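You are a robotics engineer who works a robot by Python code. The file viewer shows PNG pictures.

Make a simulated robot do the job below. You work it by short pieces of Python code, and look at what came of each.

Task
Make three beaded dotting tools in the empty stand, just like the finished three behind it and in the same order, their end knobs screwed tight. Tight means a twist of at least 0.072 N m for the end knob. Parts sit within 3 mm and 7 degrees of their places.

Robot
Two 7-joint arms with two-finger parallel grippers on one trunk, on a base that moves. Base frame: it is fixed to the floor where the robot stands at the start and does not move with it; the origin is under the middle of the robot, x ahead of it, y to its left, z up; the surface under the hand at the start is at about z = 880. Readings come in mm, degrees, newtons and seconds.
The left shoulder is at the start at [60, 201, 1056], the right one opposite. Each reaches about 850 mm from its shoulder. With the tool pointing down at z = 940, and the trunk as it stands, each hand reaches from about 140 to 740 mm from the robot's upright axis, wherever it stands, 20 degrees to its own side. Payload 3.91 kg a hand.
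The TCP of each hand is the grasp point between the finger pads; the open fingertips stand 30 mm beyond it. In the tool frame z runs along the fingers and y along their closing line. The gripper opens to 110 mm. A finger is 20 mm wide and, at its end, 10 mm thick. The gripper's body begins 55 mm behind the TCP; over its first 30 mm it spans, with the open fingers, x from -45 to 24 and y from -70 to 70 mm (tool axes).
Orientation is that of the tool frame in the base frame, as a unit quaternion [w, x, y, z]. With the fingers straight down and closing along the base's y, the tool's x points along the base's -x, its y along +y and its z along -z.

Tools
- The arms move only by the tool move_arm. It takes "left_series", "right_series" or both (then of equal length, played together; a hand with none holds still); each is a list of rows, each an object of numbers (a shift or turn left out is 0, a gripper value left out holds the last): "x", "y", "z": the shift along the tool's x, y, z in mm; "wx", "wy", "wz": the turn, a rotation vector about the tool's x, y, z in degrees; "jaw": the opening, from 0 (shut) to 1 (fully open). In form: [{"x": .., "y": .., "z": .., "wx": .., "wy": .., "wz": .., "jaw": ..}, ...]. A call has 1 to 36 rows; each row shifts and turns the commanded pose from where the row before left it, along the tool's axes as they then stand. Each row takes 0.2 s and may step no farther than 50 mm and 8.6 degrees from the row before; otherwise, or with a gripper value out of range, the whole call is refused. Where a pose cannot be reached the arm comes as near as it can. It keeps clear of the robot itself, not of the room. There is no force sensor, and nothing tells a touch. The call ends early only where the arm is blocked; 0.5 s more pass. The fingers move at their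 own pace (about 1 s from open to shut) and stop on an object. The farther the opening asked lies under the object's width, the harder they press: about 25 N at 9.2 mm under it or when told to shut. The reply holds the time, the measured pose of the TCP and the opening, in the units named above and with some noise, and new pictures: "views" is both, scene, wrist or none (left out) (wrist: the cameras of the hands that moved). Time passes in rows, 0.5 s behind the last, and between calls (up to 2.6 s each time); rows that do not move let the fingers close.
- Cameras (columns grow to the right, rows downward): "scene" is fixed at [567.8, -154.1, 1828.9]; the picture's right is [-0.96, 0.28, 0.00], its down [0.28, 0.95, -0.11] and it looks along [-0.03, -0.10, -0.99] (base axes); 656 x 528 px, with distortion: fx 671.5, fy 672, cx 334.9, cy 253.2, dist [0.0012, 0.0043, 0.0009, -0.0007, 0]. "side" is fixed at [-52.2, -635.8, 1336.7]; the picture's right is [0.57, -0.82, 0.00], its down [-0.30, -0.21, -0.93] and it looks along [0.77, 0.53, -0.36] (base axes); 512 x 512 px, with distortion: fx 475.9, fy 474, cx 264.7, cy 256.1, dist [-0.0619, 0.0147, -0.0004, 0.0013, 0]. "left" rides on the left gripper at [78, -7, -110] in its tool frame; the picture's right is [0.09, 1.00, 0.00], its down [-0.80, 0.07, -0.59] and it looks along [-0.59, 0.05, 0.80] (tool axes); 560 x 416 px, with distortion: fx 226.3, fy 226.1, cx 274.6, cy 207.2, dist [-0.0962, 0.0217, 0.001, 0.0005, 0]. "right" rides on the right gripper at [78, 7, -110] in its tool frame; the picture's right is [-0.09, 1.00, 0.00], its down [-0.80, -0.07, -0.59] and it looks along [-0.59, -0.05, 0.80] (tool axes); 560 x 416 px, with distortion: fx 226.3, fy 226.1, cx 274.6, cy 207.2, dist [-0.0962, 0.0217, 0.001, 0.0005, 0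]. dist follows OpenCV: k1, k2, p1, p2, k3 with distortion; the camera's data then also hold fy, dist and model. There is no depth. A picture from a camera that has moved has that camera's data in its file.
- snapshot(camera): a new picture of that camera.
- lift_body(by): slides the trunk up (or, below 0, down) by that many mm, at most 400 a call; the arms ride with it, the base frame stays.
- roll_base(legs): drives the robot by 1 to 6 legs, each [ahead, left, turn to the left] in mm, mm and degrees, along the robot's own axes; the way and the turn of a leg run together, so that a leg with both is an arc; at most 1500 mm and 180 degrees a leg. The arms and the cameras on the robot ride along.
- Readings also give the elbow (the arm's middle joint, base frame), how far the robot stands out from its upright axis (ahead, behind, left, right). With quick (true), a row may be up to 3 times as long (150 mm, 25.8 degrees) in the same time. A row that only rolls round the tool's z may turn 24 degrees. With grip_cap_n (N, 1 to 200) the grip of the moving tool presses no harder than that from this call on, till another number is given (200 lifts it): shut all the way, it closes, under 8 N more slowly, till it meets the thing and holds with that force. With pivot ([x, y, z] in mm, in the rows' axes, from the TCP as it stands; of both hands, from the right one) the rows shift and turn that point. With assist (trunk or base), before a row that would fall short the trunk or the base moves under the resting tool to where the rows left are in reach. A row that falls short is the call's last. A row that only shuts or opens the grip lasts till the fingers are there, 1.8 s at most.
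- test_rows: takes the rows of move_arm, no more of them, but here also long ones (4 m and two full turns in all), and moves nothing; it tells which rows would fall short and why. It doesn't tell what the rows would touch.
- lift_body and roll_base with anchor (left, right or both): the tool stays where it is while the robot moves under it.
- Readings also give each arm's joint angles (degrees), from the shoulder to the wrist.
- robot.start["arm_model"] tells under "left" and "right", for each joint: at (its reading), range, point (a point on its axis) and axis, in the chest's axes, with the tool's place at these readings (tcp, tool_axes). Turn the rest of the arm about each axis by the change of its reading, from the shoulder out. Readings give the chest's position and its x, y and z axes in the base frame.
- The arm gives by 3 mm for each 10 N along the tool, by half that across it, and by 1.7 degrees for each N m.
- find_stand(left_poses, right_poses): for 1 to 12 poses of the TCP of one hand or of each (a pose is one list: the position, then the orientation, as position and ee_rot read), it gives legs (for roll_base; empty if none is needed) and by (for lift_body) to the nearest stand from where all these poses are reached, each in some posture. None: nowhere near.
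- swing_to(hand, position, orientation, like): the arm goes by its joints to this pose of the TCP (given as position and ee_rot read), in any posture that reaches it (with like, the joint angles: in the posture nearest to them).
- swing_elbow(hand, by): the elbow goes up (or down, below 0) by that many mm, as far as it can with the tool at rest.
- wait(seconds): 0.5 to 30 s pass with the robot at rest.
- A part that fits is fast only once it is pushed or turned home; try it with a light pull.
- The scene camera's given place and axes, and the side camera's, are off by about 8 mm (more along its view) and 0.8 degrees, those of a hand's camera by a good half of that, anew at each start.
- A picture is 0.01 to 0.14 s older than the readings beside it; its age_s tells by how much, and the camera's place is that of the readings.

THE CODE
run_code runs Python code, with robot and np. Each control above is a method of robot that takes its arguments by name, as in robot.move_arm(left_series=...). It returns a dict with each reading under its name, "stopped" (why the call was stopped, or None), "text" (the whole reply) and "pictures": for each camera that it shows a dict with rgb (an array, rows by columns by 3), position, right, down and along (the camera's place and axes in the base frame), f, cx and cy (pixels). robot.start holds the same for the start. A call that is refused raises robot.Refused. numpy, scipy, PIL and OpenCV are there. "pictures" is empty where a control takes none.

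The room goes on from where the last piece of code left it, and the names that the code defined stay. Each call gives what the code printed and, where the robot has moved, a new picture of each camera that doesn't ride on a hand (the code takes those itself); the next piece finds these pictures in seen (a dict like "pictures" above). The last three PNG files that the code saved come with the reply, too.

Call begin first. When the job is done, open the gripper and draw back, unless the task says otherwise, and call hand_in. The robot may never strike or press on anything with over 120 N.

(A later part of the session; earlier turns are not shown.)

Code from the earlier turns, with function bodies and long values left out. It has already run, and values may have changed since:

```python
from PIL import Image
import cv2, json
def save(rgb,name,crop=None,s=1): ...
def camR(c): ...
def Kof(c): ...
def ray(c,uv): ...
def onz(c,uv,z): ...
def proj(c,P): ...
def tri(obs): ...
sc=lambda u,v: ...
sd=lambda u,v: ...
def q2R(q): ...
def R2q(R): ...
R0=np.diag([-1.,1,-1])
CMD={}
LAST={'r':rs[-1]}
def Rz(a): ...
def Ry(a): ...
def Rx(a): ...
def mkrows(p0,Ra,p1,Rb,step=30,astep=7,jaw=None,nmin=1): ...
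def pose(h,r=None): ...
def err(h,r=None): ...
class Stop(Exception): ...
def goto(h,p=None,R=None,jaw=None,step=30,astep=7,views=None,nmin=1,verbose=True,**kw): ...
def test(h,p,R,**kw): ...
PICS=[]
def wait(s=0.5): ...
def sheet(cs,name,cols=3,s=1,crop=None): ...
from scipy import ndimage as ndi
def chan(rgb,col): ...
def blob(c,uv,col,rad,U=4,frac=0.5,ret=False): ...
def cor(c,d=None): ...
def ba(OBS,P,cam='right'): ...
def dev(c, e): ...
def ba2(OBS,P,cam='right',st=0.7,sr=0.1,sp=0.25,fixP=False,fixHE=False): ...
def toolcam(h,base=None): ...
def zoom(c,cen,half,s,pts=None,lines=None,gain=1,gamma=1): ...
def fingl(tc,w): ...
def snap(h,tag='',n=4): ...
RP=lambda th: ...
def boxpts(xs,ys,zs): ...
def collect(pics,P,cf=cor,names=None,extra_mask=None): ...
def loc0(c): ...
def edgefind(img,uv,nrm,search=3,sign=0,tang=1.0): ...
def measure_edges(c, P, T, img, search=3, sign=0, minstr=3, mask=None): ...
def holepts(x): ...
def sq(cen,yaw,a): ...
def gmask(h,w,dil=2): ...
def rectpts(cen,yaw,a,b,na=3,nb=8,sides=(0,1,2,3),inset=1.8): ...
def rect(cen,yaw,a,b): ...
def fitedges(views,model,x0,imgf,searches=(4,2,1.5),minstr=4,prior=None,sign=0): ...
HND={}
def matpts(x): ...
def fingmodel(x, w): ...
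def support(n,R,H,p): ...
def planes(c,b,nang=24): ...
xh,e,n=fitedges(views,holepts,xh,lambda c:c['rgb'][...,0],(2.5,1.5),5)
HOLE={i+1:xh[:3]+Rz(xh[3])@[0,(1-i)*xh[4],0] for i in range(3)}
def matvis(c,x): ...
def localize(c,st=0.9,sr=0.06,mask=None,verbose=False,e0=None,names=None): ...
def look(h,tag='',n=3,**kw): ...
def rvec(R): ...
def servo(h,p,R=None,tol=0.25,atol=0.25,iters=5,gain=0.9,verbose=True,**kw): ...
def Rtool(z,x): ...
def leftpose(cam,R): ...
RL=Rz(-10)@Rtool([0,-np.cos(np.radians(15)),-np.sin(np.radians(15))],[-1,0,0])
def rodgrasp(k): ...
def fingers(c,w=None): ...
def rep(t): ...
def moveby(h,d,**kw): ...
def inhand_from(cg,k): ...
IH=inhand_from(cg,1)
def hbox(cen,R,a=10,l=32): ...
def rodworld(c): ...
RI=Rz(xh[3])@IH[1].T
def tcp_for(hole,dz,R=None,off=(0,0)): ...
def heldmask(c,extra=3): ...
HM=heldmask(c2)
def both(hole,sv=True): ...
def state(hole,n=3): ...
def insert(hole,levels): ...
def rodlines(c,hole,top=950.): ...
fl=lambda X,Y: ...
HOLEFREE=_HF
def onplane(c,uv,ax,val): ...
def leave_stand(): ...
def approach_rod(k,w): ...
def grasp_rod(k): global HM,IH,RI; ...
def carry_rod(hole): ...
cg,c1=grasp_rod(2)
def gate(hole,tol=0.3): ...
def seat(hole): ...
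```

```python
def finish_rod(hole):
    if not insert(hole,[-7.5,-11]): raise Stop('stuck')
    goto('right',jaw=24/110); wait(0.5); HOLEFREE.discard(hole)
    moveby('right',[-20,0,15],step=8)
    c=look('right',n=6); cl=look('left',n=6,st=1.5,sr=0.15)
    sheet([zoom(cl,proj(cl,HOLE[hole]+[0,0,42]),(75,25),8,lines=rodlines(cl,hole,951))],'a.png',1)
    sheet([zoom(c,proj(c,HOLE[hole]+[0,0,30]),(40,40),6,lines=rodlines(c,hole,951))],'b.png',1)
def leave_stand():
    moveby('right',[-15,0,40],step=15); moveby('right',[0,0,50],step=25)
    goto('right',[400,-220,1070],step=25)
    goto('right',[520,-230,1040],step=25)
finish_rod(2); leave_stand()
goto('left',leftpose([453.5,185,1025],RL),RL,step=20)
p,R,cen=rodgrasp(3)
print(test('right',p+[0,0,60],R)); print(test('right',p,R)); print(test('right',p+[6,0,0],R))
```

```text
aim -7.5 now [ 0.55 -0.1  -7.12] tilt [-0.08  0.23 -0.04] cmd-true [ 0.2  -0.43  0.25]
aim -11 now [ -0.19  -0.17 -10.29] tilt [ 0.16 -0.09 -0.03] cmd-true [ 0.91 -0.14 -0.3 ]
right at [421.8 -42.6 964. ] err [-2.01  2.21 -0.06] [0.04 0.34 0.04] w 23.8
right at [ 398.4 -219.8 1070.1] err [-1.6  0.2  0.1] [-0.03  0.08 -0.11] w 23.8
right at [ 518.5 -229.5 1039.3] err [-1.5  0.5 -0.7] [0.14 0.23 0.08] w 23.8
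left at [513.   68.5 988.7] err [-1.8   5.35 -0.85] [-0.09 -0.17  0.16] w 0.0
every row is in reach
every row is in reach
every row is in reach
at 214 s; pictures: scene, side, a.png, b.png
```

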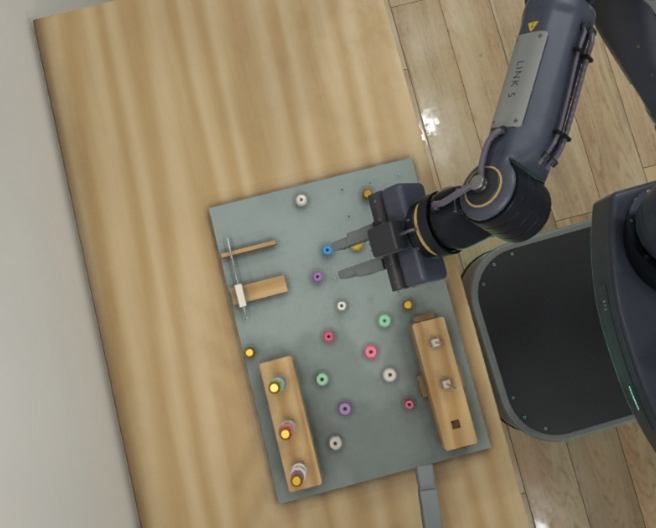

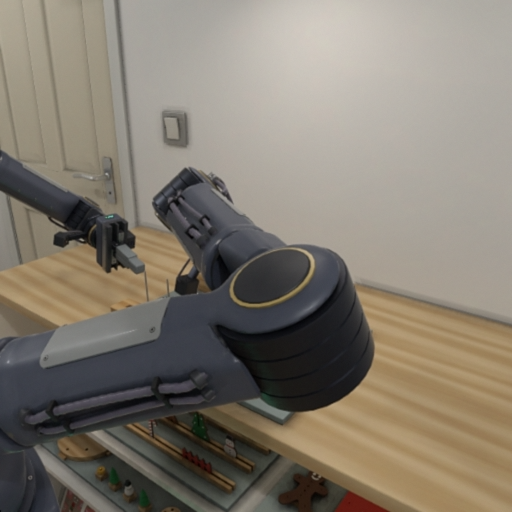

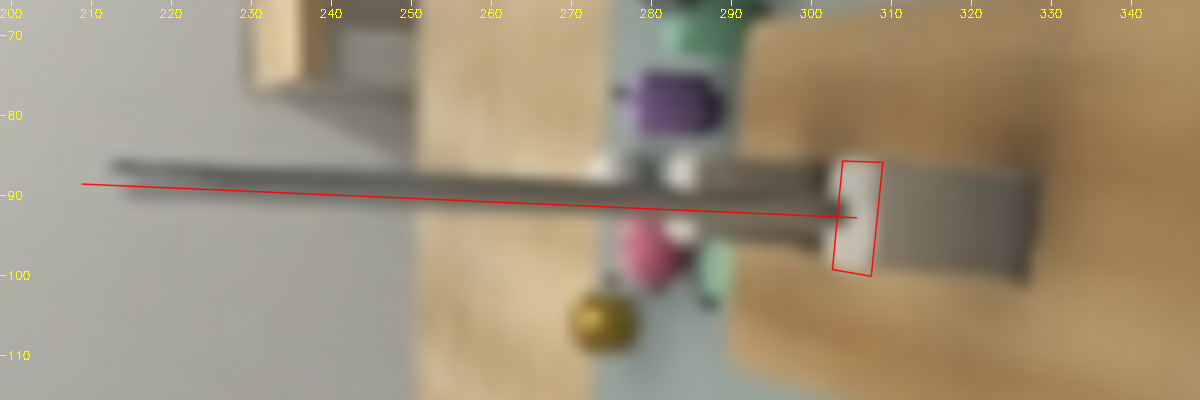

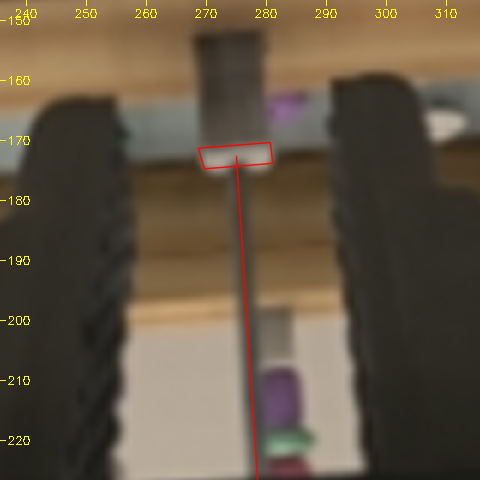

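```python
c=approach_rod(3,18); print(LAST['r']['right_elbow'],LAST['r']['right_joint angles'],LAST['r']['chest position'])
```

```text
right at [ 557.8 -260.4 1029. ] err [-2.2 -0.4 -1. ] [ 0.19  0.3  -0.15] w 18.0
right at [ 676.  -267.2  984.1] err [-3.   -0.22 -0.9 ] [ 0.08  0.11 -0.32] w 18.0
[376.7, -317.7, 1094.3] [16.4, 77.1, 79.8, 1.5, -53.9, 106.7, 83.0] 18.0
miss [-0.37 -0.58 -0.16] [-0.18 -0.18  0.18]
[368.2, -338.8, 1068.5] [21.9, 80.4, 82.5, 12.1, -55.4, 100.3, 85.4] [3.8, -1.2, 1057.8]
at 224 s; pictures: scene, side, a.png
```

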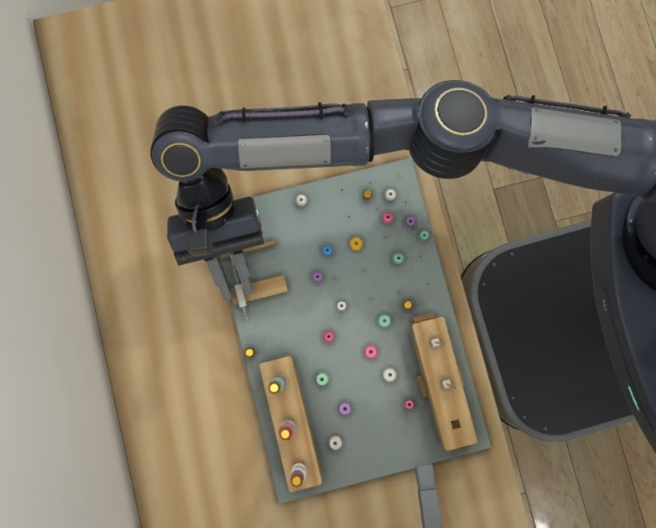

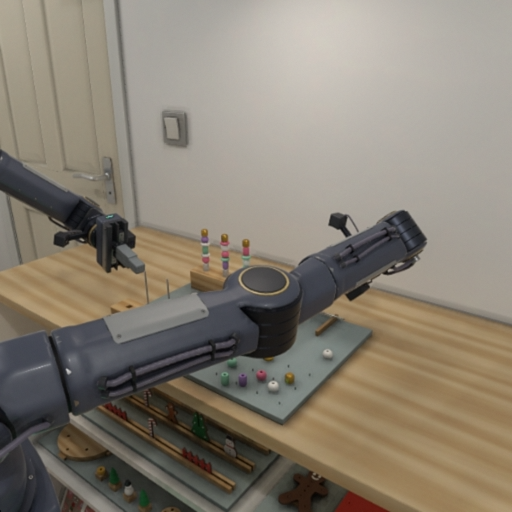

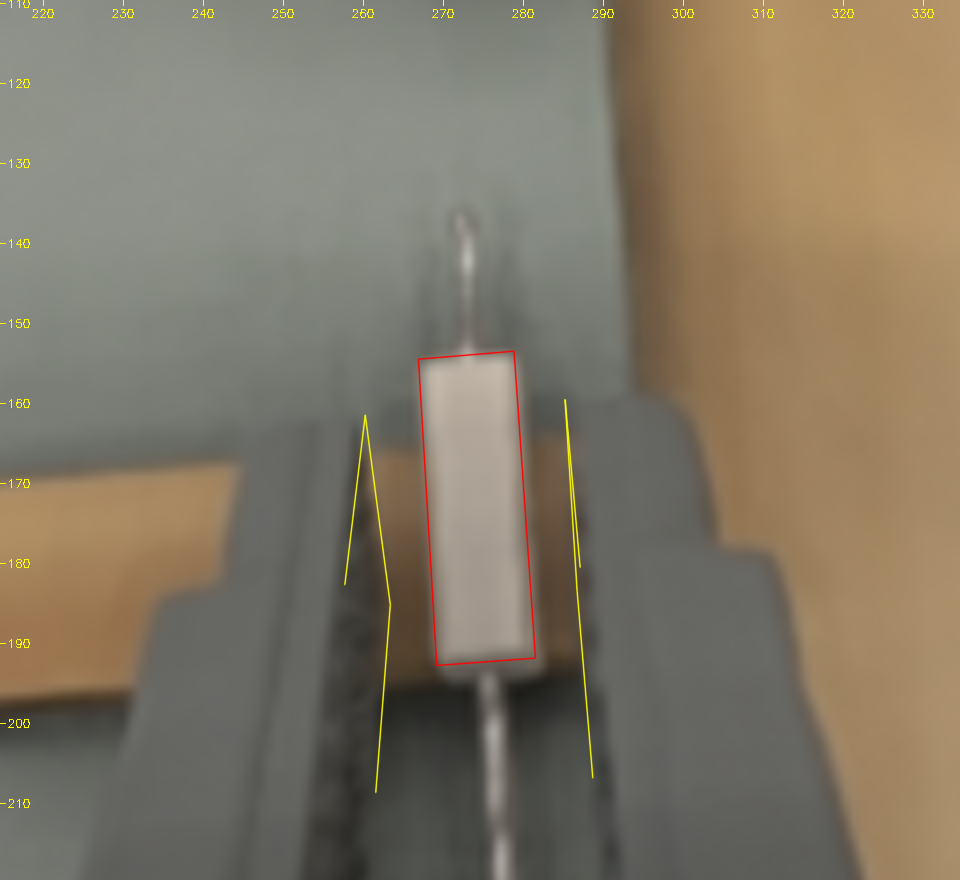

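```python
def grasp_rod(k):
    global IH,RI,HM
    p,R,cen=rodgrasp(k)
    for dz in(7,3,0.3):
        c=look('right'); moveby('right',p+[0,0,dz]-c['tcp'],step=2)
        c=look('right'); e=c['tcp']-p; print(dz,e)
        if abs(e[0])>2 or e[2]-dz>1.5: raise Stop('off')
    goto('right',jaw=0,grip_cap_n=25); wait(0.5); print(LAST['r']['right_width'])
    cg=look('right',n=6,verbose=True); IH=inhand_from(cg,k); print(IH[0])
    IH[0][1]=0.05
    RI=Rz(xh[3])@IH[1].T
    IH[0]=IH[0]+RI.T@np.array([-0.3,0,0])
    moveby('right',[0,0,12],step=4); moveby('right',[-35,0,48],step=12)
    c1=look('right',n=6)
    return cg,c1
cg,c1=grasp_rod(3)
sheet([zoom(c,(275,170),(45,60),6,lines=[proj(c,L) for L in hbox(*rodworld(c))[:6]]) for c in(cg,c1)],'b.png',2)
if 8<LAST['r']['right_width']<9.5:
    carry_rod(1); c,cl=both(1)
```

```text
7 [ 0.31 -0.58  7.63]
3 [0.44 0.25 3.09]
0.3 [-0.44 -0.3  -0.01]
right at [ 679.3 -257.6  929.8] err [-1.6  -1.82 -0.79] [ 0.16  0.33 -0.23] w 8.9
8.8
loc (10, 0, 20) res 0.37 dev [-0.78 -0.64 -0.25 -0.02  0.01 -0.09] sd [0.11 0.13 0.18]
[ 0.68  0.34 35.46]
right at [ 556.7 -260.3 1039. ] err [-3.3 -0.3 -1. ] [ 0.16  0.27 -0.08] w 8.8
right at [ 507.9 -219.8 1088.6] err [-2.1  0.2 -1.4] [-0.02  0.21 -0.13] w 8.8
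right at [ 423.5   11.  1095.8] err [-1.08  0.37  0.07] [-0.03  0.36 -0.38] w 8.8
[310.3, -296.8, 1261.9] [3.7, 47.7, 78.3, 113.0, -94.1, 92.8, 98.5]
right at [ 424.2   10.3 1020.9] err [-0.38 -0.33  0.17] [ 0.03  0.35 -0.23] w 8.8
right at [ 424.5   11.5 1000. ] err [-0.87  0.03  0.46] [ 0.16  0.4  -0.26] w 8.8
[ 0.32 -1.2   0.71]
loc (7, 0, 56) res 0.19 dev [ 0.48 -0.25  0.54  0.   -0.03 -0.01] sd [0.25 0.19 0.19]
bottom-hole [-0.59 -0.59  6.82] tilt [0.17 0.09 0.04]
at 246 s; pictures: scene, side, b.png, a.png
```

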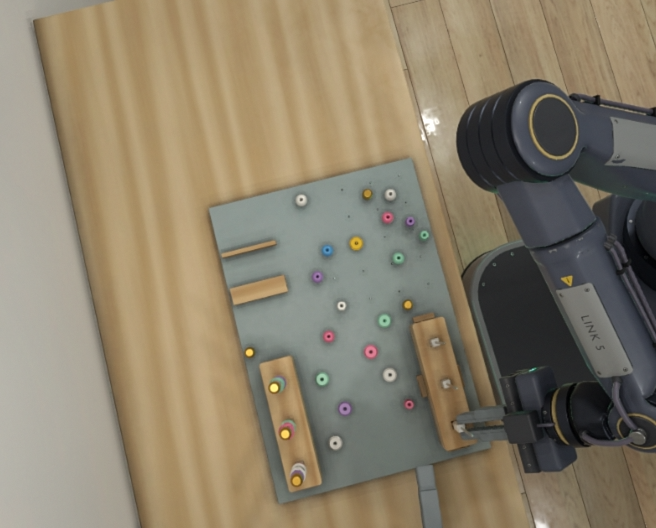

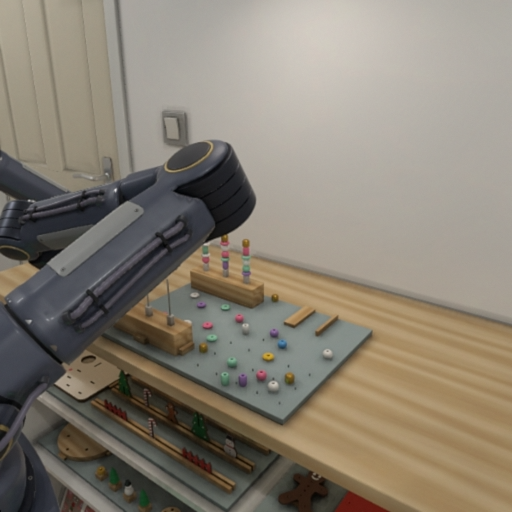

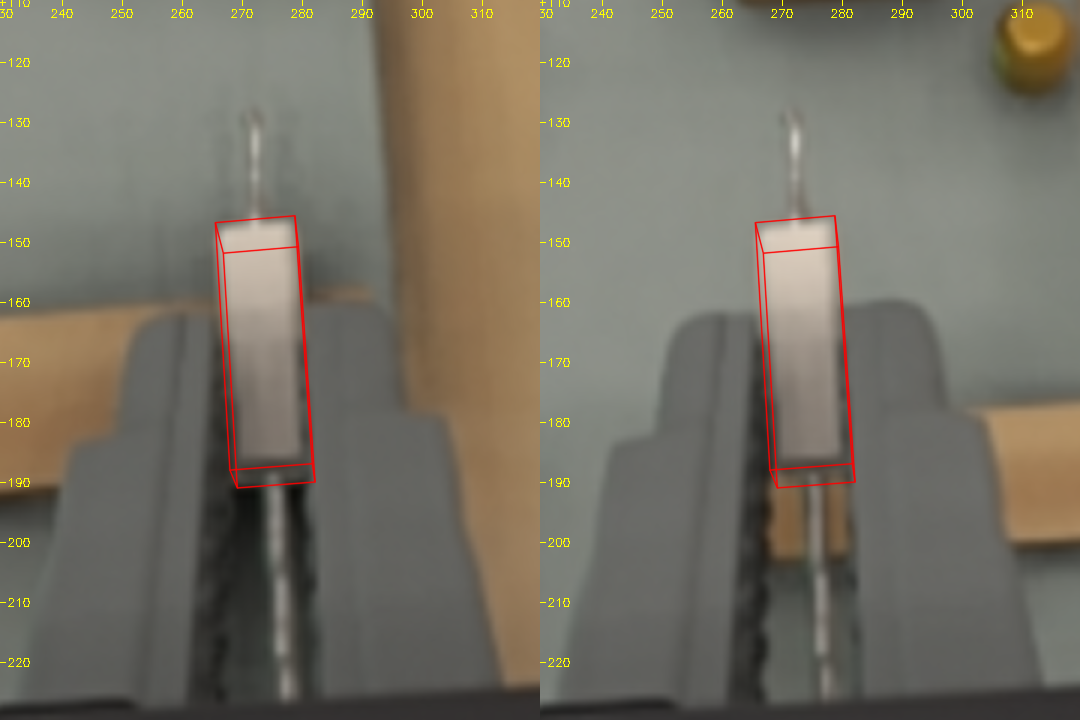

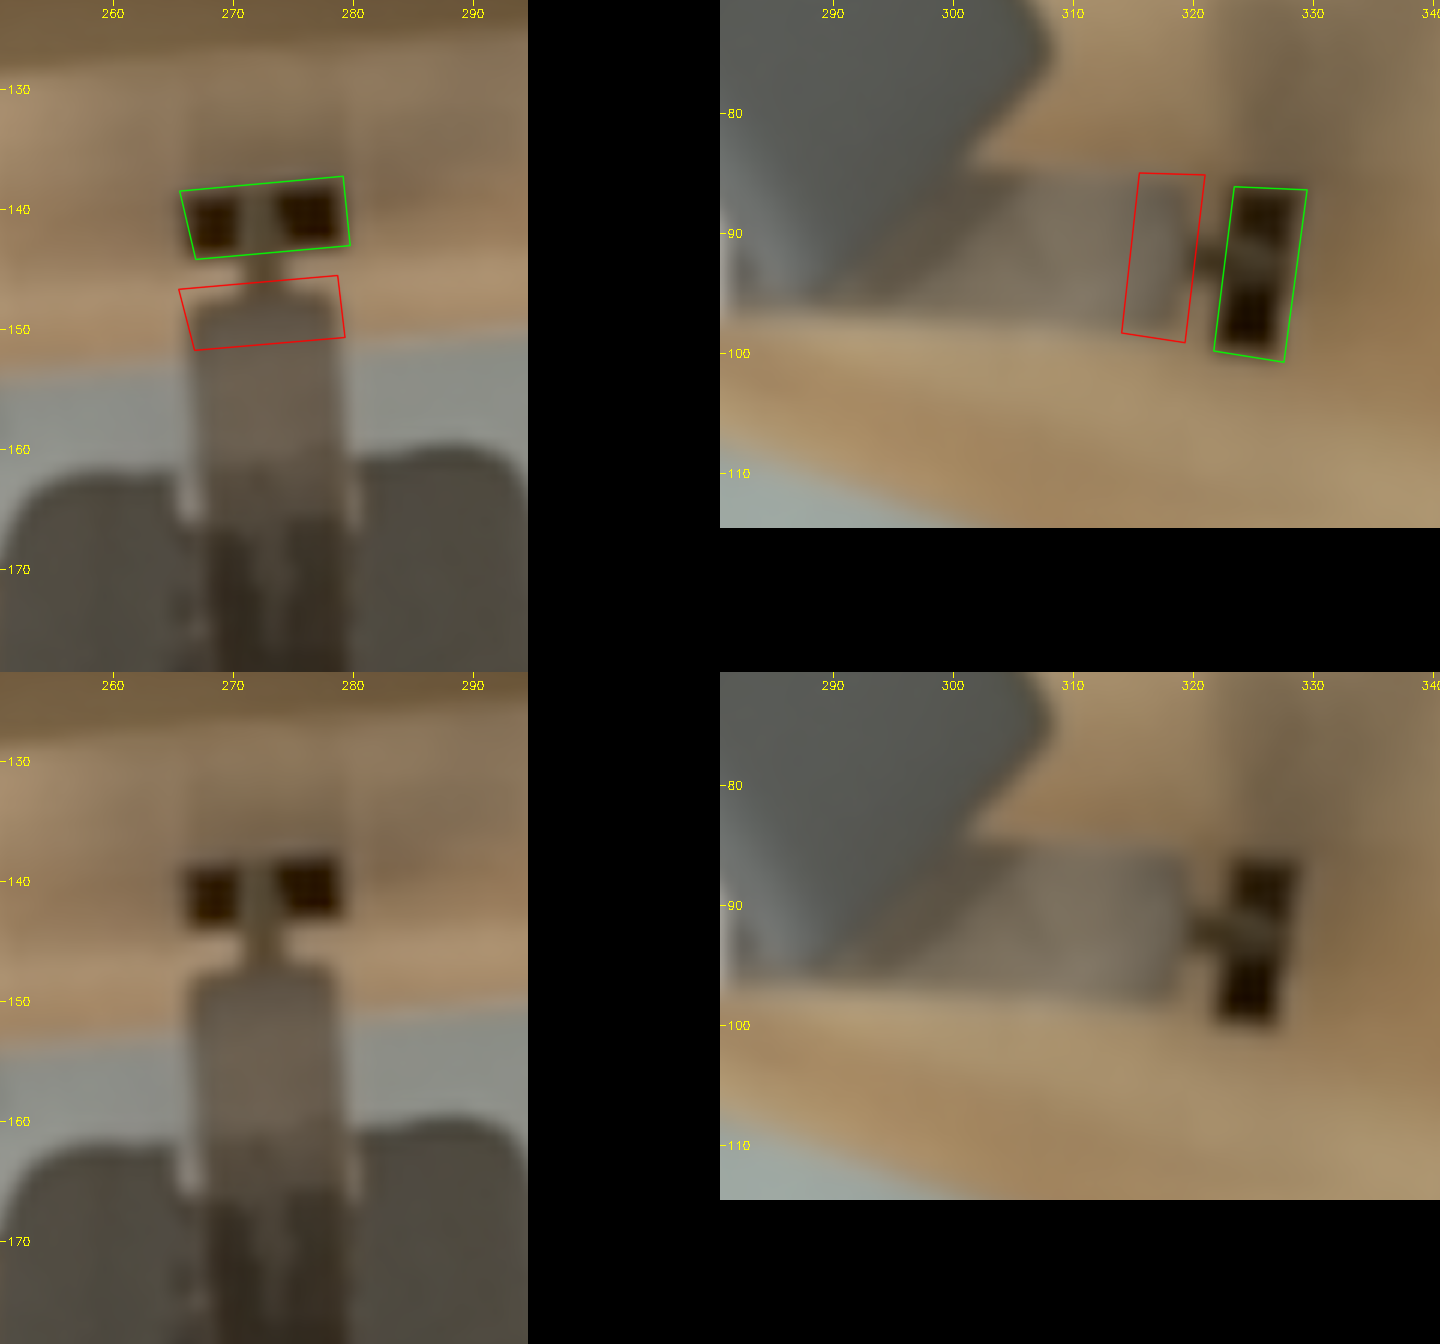

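```python
ok=seat(1); c,cl=both(1)
```

```text
aim 3.5 now [1.06 0.6  3.83] tilt [0.2  0.01 0.03] cmd-true [ 0.65 -0.23 -0.65]
aim 1.3 now [-0.47  0.14  0.83] tilt [0.11 0.14 0.  ] cmd-true [ 1.02 -0.45 -0.24]
aim 1.3 now [ 0.25 -0.44  1.19] tilt [ 0.14  0.05 -0.  ] cmd-true [ 0.81  0.02 -0.11]
aim 3 now [-0.12 -0.12  3.46] tilt [0.16 0.02 0.04] cmd-true [ 0.98  0.18 -0.56]
aim 1.3 now [-0.06  0.48  1.16] tilt [0.17 0.06 0.03] cmd-true [ 1.04 -0.26 -0.45]
aim 1.3 now [-0.1   0.48  1.18] tilt [0.17 0.06 0.03] cmd-true [ 1.12 -0.71 -0.34]
aim 3 now [ 0.53 -1.3   2.88] tilt [ 0.17  0.04 -0.04] cmd-true [ 0.56  0.56 -0.22]
aim 1.3 now [-0.54  0.56  0.92] tilt [ 0.12  0.1  -0.  ] cmd-true [ 1.06 -0.04  0.13]
aim 1.3 now [ 0.27 -0.11  2.47] tilt [ 0.17  0.06 -0.01] cmd-true [ 0.84  0.12 -1.02]
does not follow
aim 3 now [ 0.33 -0.11  2.47] tilt [ 0.18  0.07 -0.02] cmd-true [ 0.47  0.26 -0.52]
aim 1.3 now [-1.09 -0.04  1.56] tilt [0.14 0.08 0.02] cmd-true [ 1.61  0.28 -0.77]
not aligned
loc (7, 0, 56) res 0.18 dev [-0.08  0.23 -0.15 -0.01  0.01  0.  ] sd [0.24 0.18 0.19]
bottom-hole [-1.12 -0.03  1.59] tilt [0.14 0.08 0.03]
at 258 s; pictures: scene, side, a.png
```

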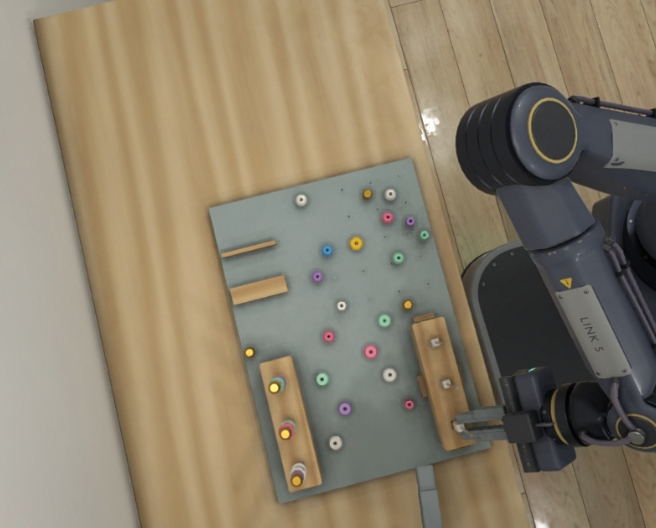

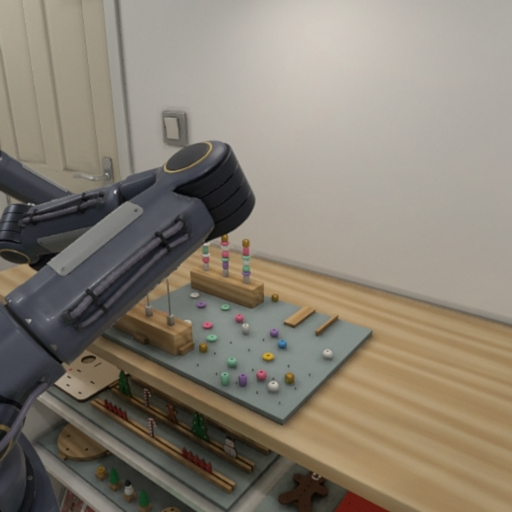

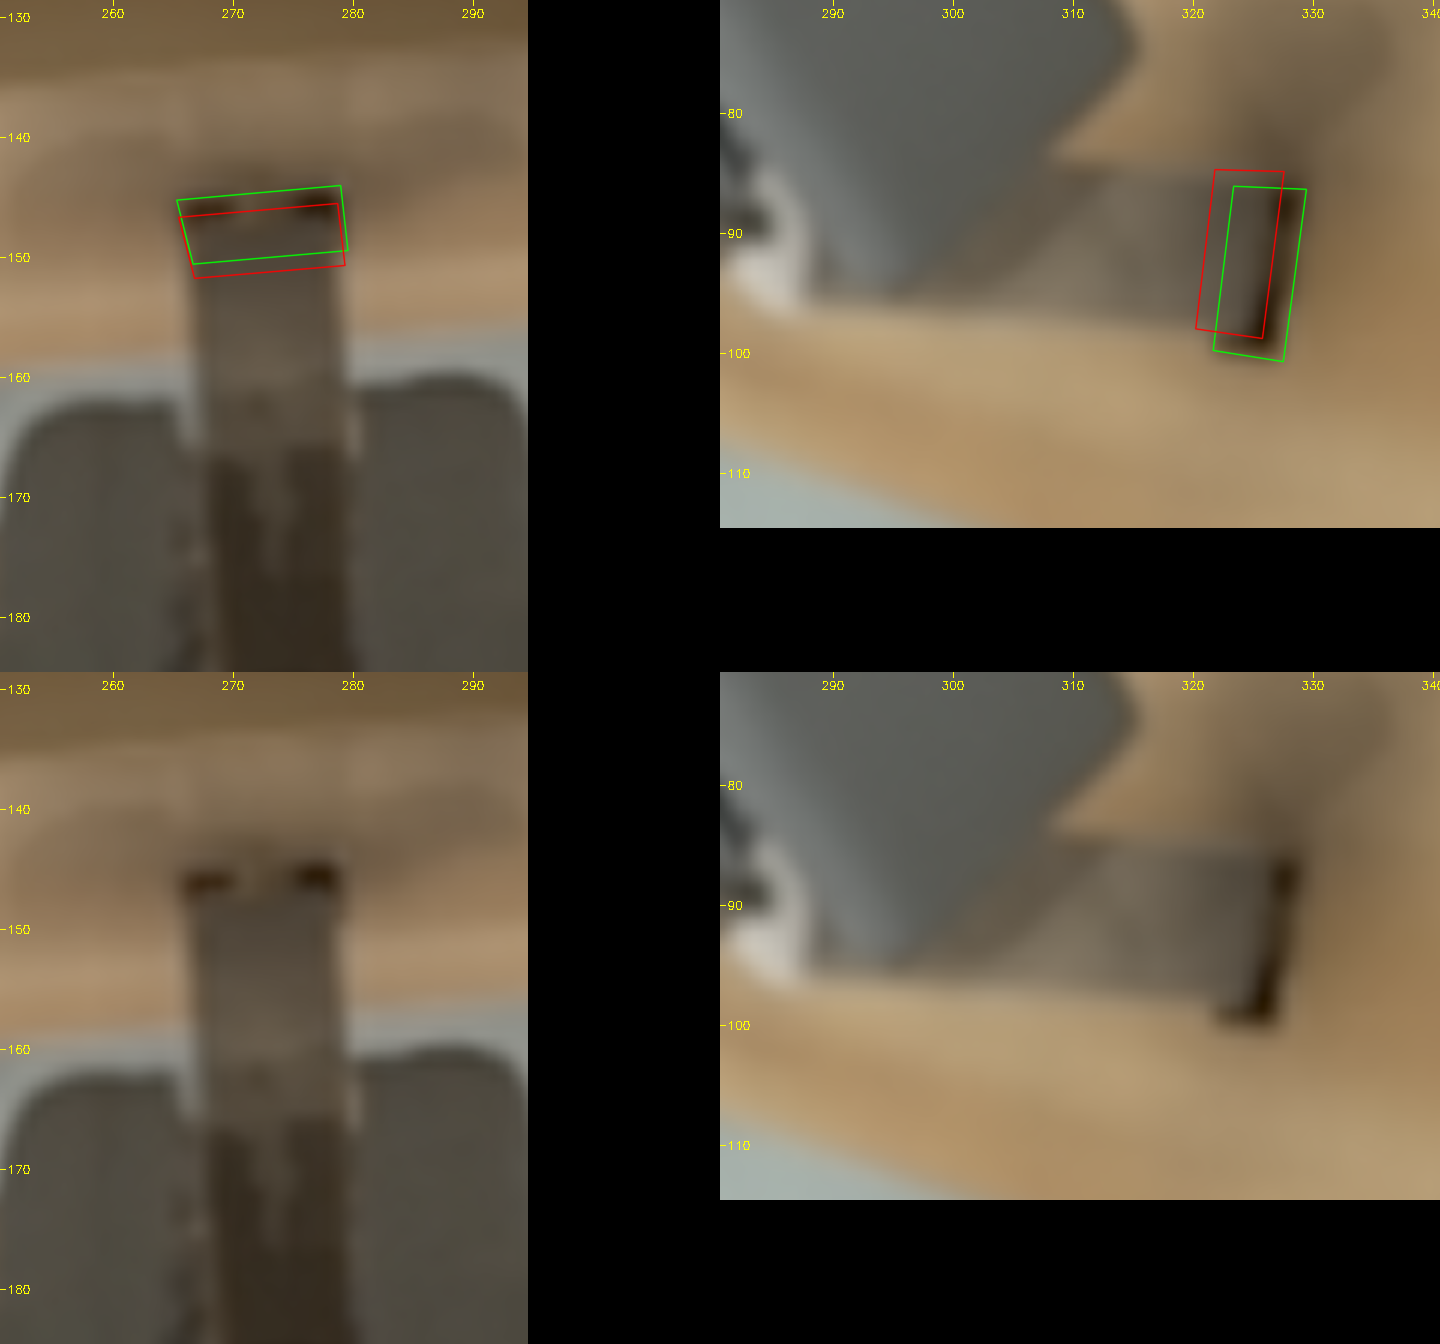

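```python
OFFS=[np.array([0.95,0.0,-0.4])]*4
def aim_rod(hole,dz):
    e,w,c=state(hole); tgt=c['tcp']+np.array([0,0,dz])-e
    goto('right',tgt+np.mean(OFFS[-8:],0),step=1.5,verbose=False); wait(0.5)
    e,w,c=state(hole); o=CMD['right'][0]-c['tcp']
    if dz>0.5: OFFS.append(o)
    print('aim',dz,'now',e,'off',o); return e
for tr in range(8):
    e=aim_rod(1,1.2)
    if abs(e[:2]).max()>0.4:
        aim_rod(1,2.8); continue
    e=aim_rod(1,-1.5)
    if e[2]<-0.7:
        e=aim_rod(1,-4); break
c,cl=both(1)
```

```text
aim 1.2 now [-0.4  -0.57  0.82] off [ 1.34  0.56 -0.02]
aim 2.8 now [-0.48 -0.14  2.58] off [ 1.59  0.28 -0.05]
aim 1.2 now [-0.69 -0.28  1.74] off [ 1.76  0.38 -0.85]
aim 2.8 now [ 0.03 -0.46  3.03] off [ 1.17  0.68 -0.6 ]
aim 1.2 now [-0.27  0.29  1.13] off [ 1.48 -0.13 -0.32]
aim -1.5 now [ 0.4   0.41 -1.84] off [ 0.84 -0.19 -0.06]
aim -4 now [ 0.11 -0.   -4.68] off [1.17 0.18 0.3 ]
loc (7, 0, 55) res 0.23 dev [-0.14 -0.51 -1.21 -0.09  0.07  0.07] sd [0.28 0.24 0.31]
bottom-hole [ 0.1  -0.02 -4.67] tilt [ 0.03  0.09 -0.02]
at 266 s; pictures: scene, side, a.png
```

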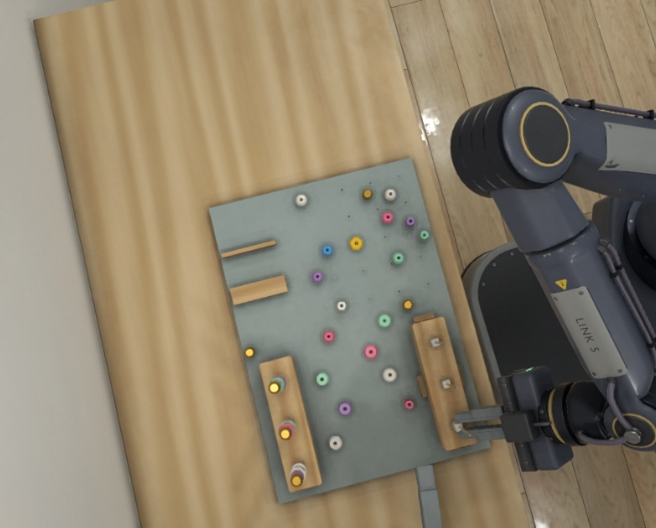

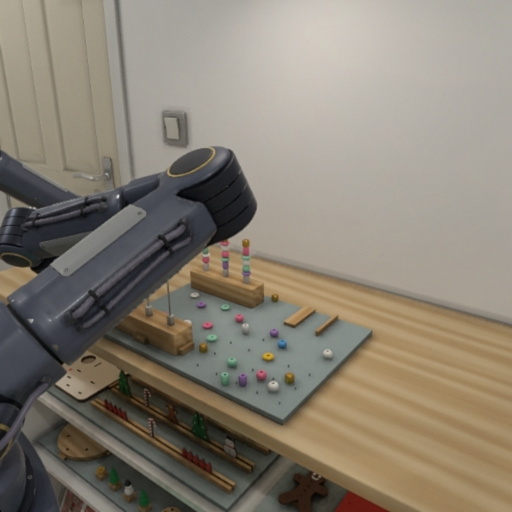

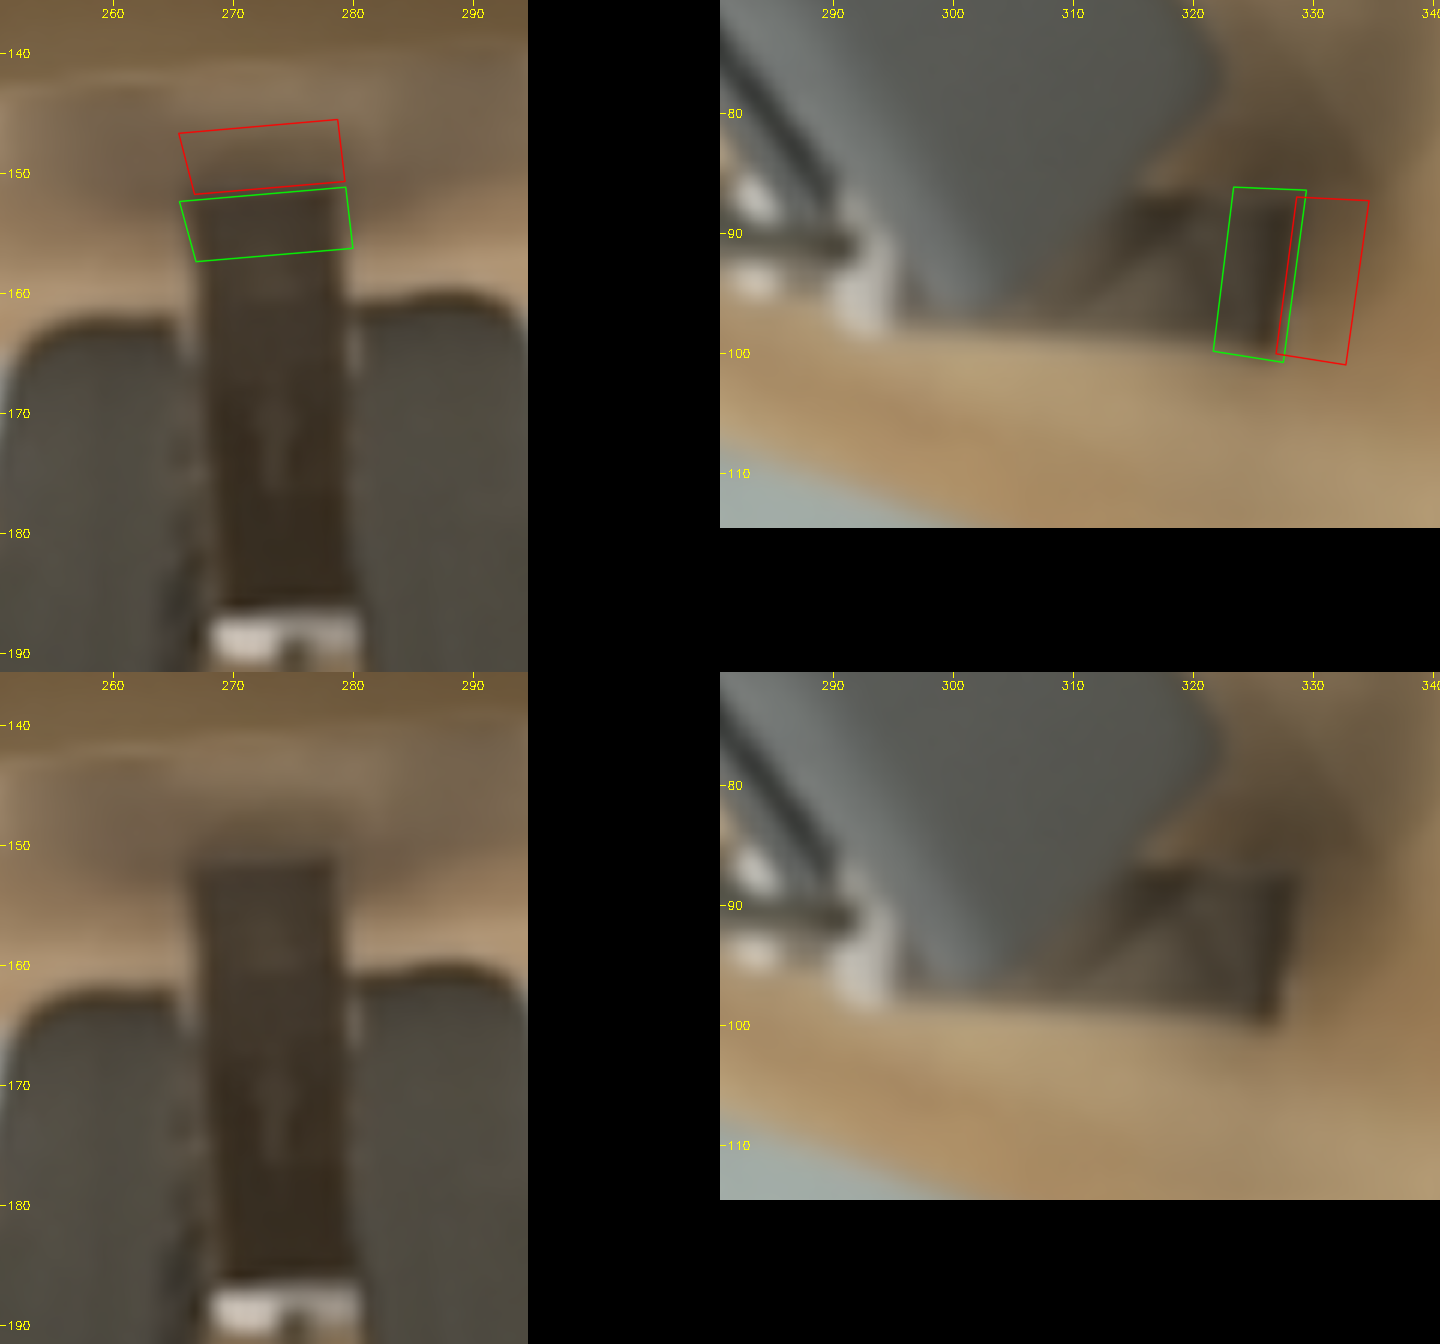

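```python
aim_rod(1,-8); aim_rod(1,-11)
goto('right',jaw=24/110); wait(0.5); HOLEFREE.discard(1)
moveby('right',[-20,0,15],step=8)
c=look('right',n=6); cl=look('left',n=6,st=1.5,sr=0.15)
ia=zoom(cl,proj(cl,HOLE[1]+[0,0,42]),(75,25),8,lines=rodlines(cl,1,951))
moveby('right',[-15,0,40],step=15); moveby('right',[0,0,80],step=25)
RB=Rz(xh[3])@R0
goto('right',[447,-45,1100],RB,astep=5); print(LAST['r']['right_elbow'],LAST['r']['right_joint angles'])
goto('left',leftpose([480,170,1030],RL),RL,step=20)
goto('right',[447.4,-45,1075],RB,jaw=16/110); wait()
c=look('right',n=8,verbose=True); cl=look('left',n=8,st=1.5,sr=0.15,verbose=True)
def rl(c): return [proj(c,[np.r_[HOLE[k][:2]+o,951],np.r_[HOLE[k][:2]+o,1019.5]]) for k in HOLE for o in ([[0,4],[0,-4]] if c['cam']=='right' else [[4,0],[-4,0]])]
sheet([ia,zoom(cl,proj(cl,HOLE[2]+[0,0,62]),(75,45),8,lines=rl(cl))],'a.png',1)
sheet([zoom(c,(275,150),(110,60),6,lines=rl(c))],'b.png',1)
sheet([c,cl],'c.png',2)
```

```text
aim -8 now [-0.24 -0.33 -8.04] off [ 1.5   0.58 -0.36]
aim -11 now [ -0.17  -0.28 -10.77] off [ 1.53  0.58 -0.57]
right at [423.8  10.2 964.5] err [-2.15 -0.59  0.1 ] [ 0.17  0.51 -0.26] w 24.0
right at [ 446.1  -45.5 1100.3] err [-0.9 -0.5  0.3] [0.12 0.23 0.08] w 24.0
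[312.1, -322.4, 1248.4] [10.7, 48.8, 74.7, 84.0, -55.6, 100.6, 65.9]
left at [539.   50.8 993.6] err [-2.3   2.65 -0.95] [-0.09 -0.17  0.16] w 0.0
right at [ 445.9  -46.1 1075.7] err [-1.5 -1.1  0.7] [ 0.12  0.23 -0.15] w 15.9
loc (8, 0, 42) res 0.20 dev [-0.26  1.07 -0.12 -0.01  0.02  0.04] sd [0.27 0.26 0.24]
loc (12, 0, 43) res 0.37 dev [-0.6  -0.4  -0.56  0.13  0.02 -0.19] sd [0.22 0.26 0.23]
at 278 s; pictures: scene, side, a.png, b.png, c.png
```

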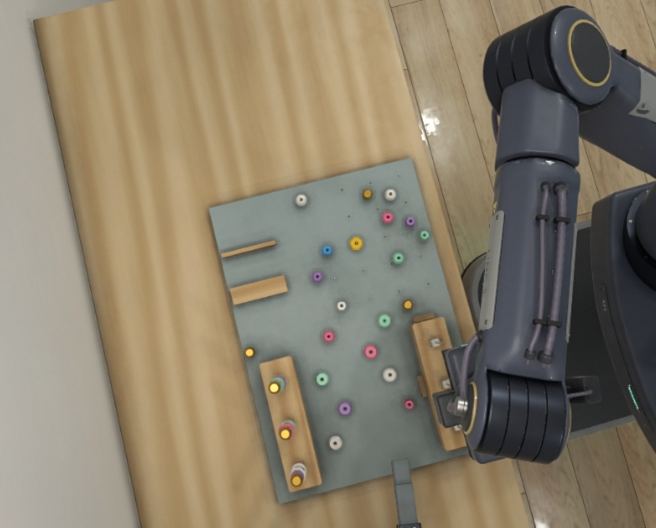

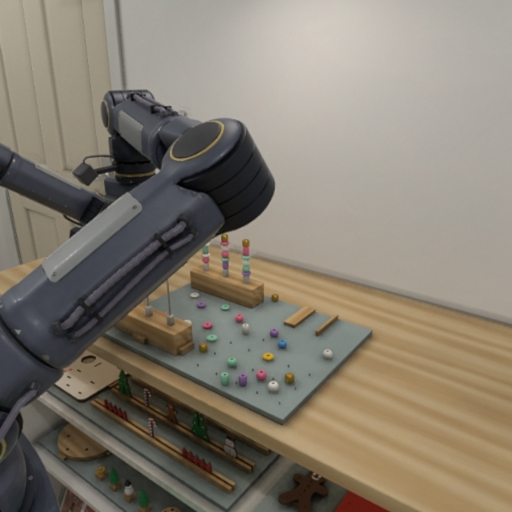

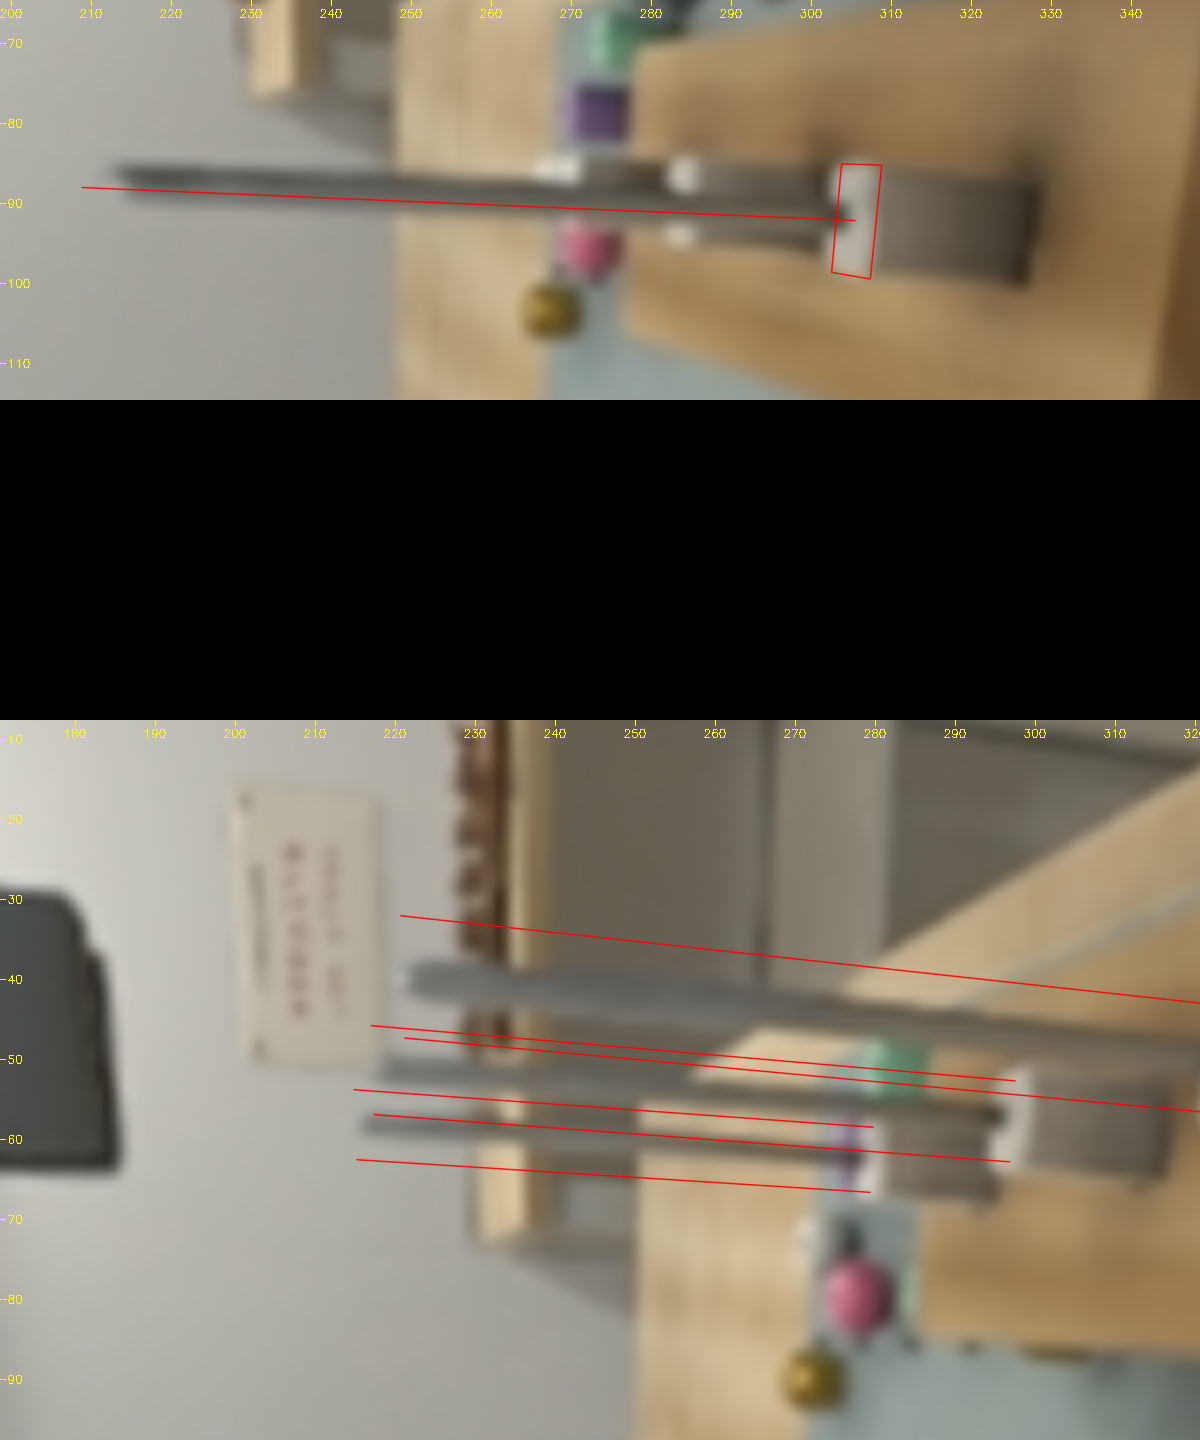

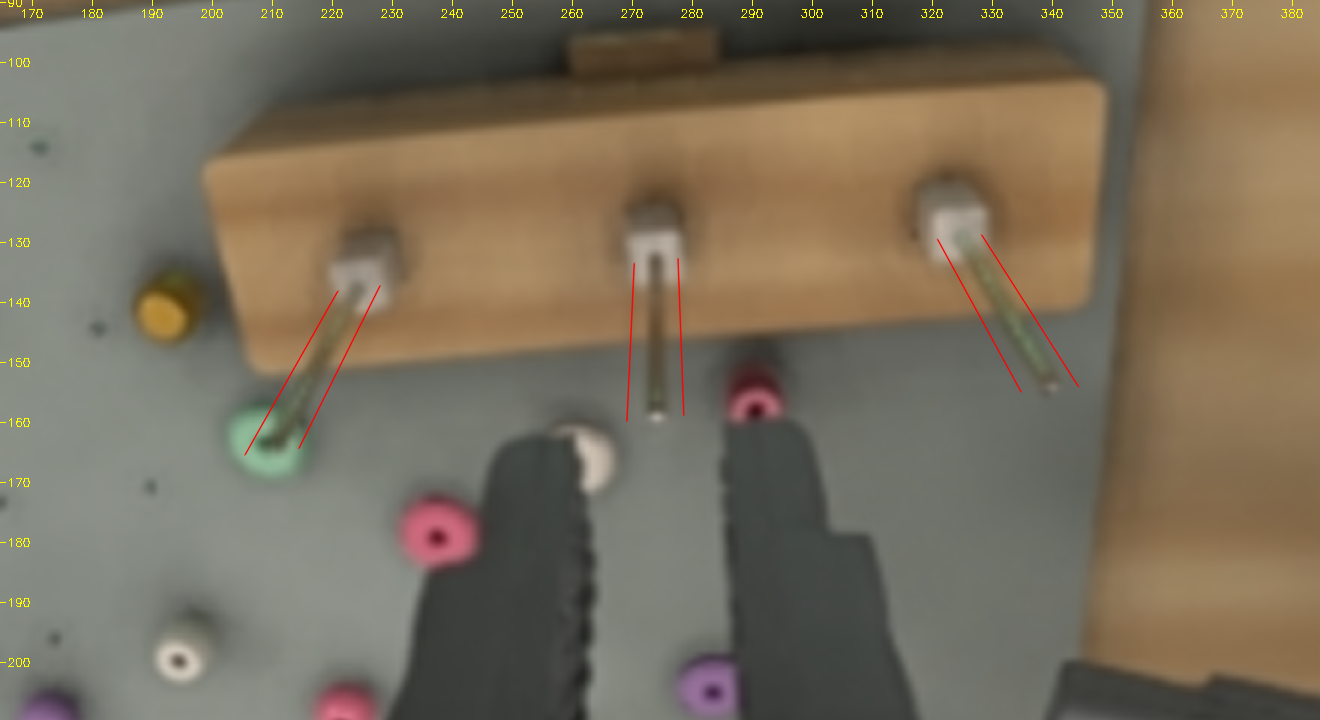

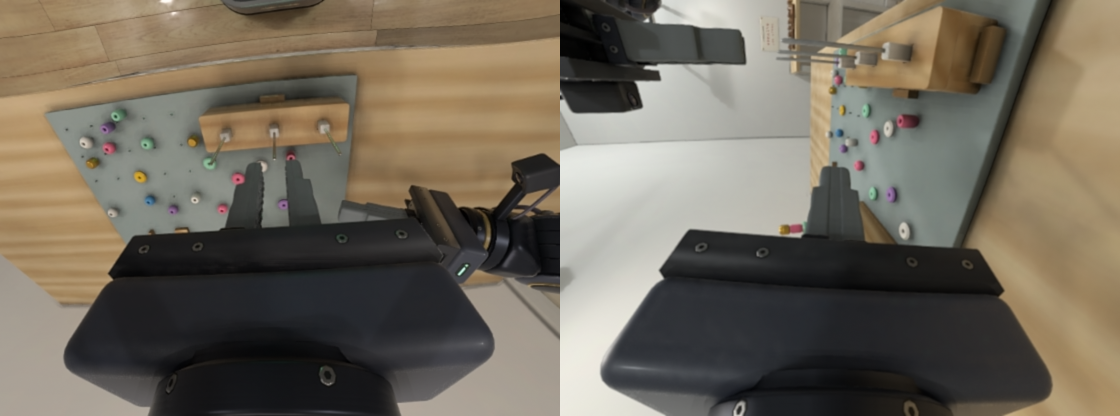

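```python
THV=[c]
for y,k in [(-100,3),(10,1)]:
    goto('right',[HOLE[k][0],HOLE[k][1],1075],RB); wait(); THV.append(look('right',n=8,verbose=True))
goto('right',[500,-120,1080],R0); goto('right',[545,-130,1010],R0); wait()
cr=look('right'); cl=look('left',n=6,st=1.5,sr=0.15)
def grid(cl,cr,ax):
    L=[]
    W=lambda P:np.array(P,float)@cr['R'].T+cr['tcp']
    def pt(a,z): return [a,0,z] if ax==0 else [0,a,z]
    for a in range(-100,121,20): L.append((proj(cl,W([pt(a,z) for z in range(-200,31,10)])),(255,0,0) if a==0 else (0,160,255)))
    for z in range(-200,31,20): L.append((proj(cl,W([pt(a,z) for a in range(-100,121,10)])),(255,0,0) if z in(0,-100) else (0,160,255)))
    return L
a=zoom(cl,(160,125),(130,105),5,lines=grid(cl,cr,0),gamma=0.6)
sheet([np.ascontiguousarray(np.rot90(a,-1))],'a.png')
goto('right',[545,-160,1060],R0); goto('right',[545,-160,1060],Rz(-90)@R0); goto('right',[545,-190,1010]); wait()
cr=look('right'); cl=look('left',n=6,st=1.5,sr=0.15)
a=zoom(cl,(170,125),(110,85),5,lines=grid(cl,cr,1),gamma=0.6)
sheet([np.ascontiguousarray(np.rot90(a,-1))],'b.png')
# orthophoto of the mat
def ortho(c,x0,x1,y0,y1,z,s=3):
    X,Y=np.meshgrid(np.arange(x1,x0,-1/s),np.arange(y1,y0,-1/s),indexing='ij'); uv=proj(c,np.c_[X.ravel(),Y.ravel(),np.full(X.size,z)]).astype(np.float32)
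    return cv2.remap(c['rgb'].astype(np.float32),uv[:,0].reshape(X.shape),uv[:,1].reshape(X.shape),cv2.INTER_CUBIC)
HOLEFREE={1,2,3}; V0=localize(PICS[0]); V15=localize(PICS[15]); V8=localize(PICS[8]); HOLEFREE=set()
o=np.clip(ortho(V15,395,620,-365,-100,892,4),0,255).astype(np.uint8)
for x in range(400,620,20): cv2.putText(o,str(x),(0,(620-x)*4+4),0,0.45,(255,255,0),1); cv2.line(o,(30,(620-x)*4),(40,(620-x)*4),(255,255,0))
for y in range(-360,-100,20): cv2.putText(o,str(y),((-100-y)*4-18,14),0,0.45,(255,255,0),1); cv2.line(o,((-100-y)*4,18),((-100-y)*4,28),(255,255,0))
Image.fromarray(o).save('c.png')
```

```text
right at [ 444.3 -100.  1074.9] err [-1.67 -0.07 -0.1 ] [ 0.23  0.23 -0.04] w 15.9
loc (9, 0, 42) res 0.12 dev [-0.27  0.51 -0.05 -0.01 -0.    0.02] sd [0.2  0.21 0.18]
right at [ 447.3   11.8 1073.8] err [-1.46  1.8  -1.2 ] [ 0.    0.34 -0.15] w 15.9
loc (10, 0, 37) res 0.29 dev [ 0.82 -0.33  0.56 -0.01  0.01  0.  ] sd [0.29 0.23 0.31]
right at [ 498.1 -118.9 1080.2] err [-1.9  1.1  0.2] [ 0.46  0.34 -0.23] w 15.9
right at [ 541.8 -129.7 1008.7] err [-3.2  0.3 -1.3] [ 0.46  0.46 -0.23] w 15.9
right at [ 541.1 -159.9 1059.7] err [-3.9  0.1 -0.3] [ 0.23  0.23 -0.23] w 15.9
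right at [ 543.  -159.5 1059.1] err [-2.   0.5 -0.9] [ 0.16  0.32 -0.24] w 15.9
right at [ 542.  -189.  1009.6] err [-3.   1.  -0.4] [ 0.32  0.32 -0.  ] w 15.9
at 290 s; pictures: scene, side, a.png, b.png, c.png
```

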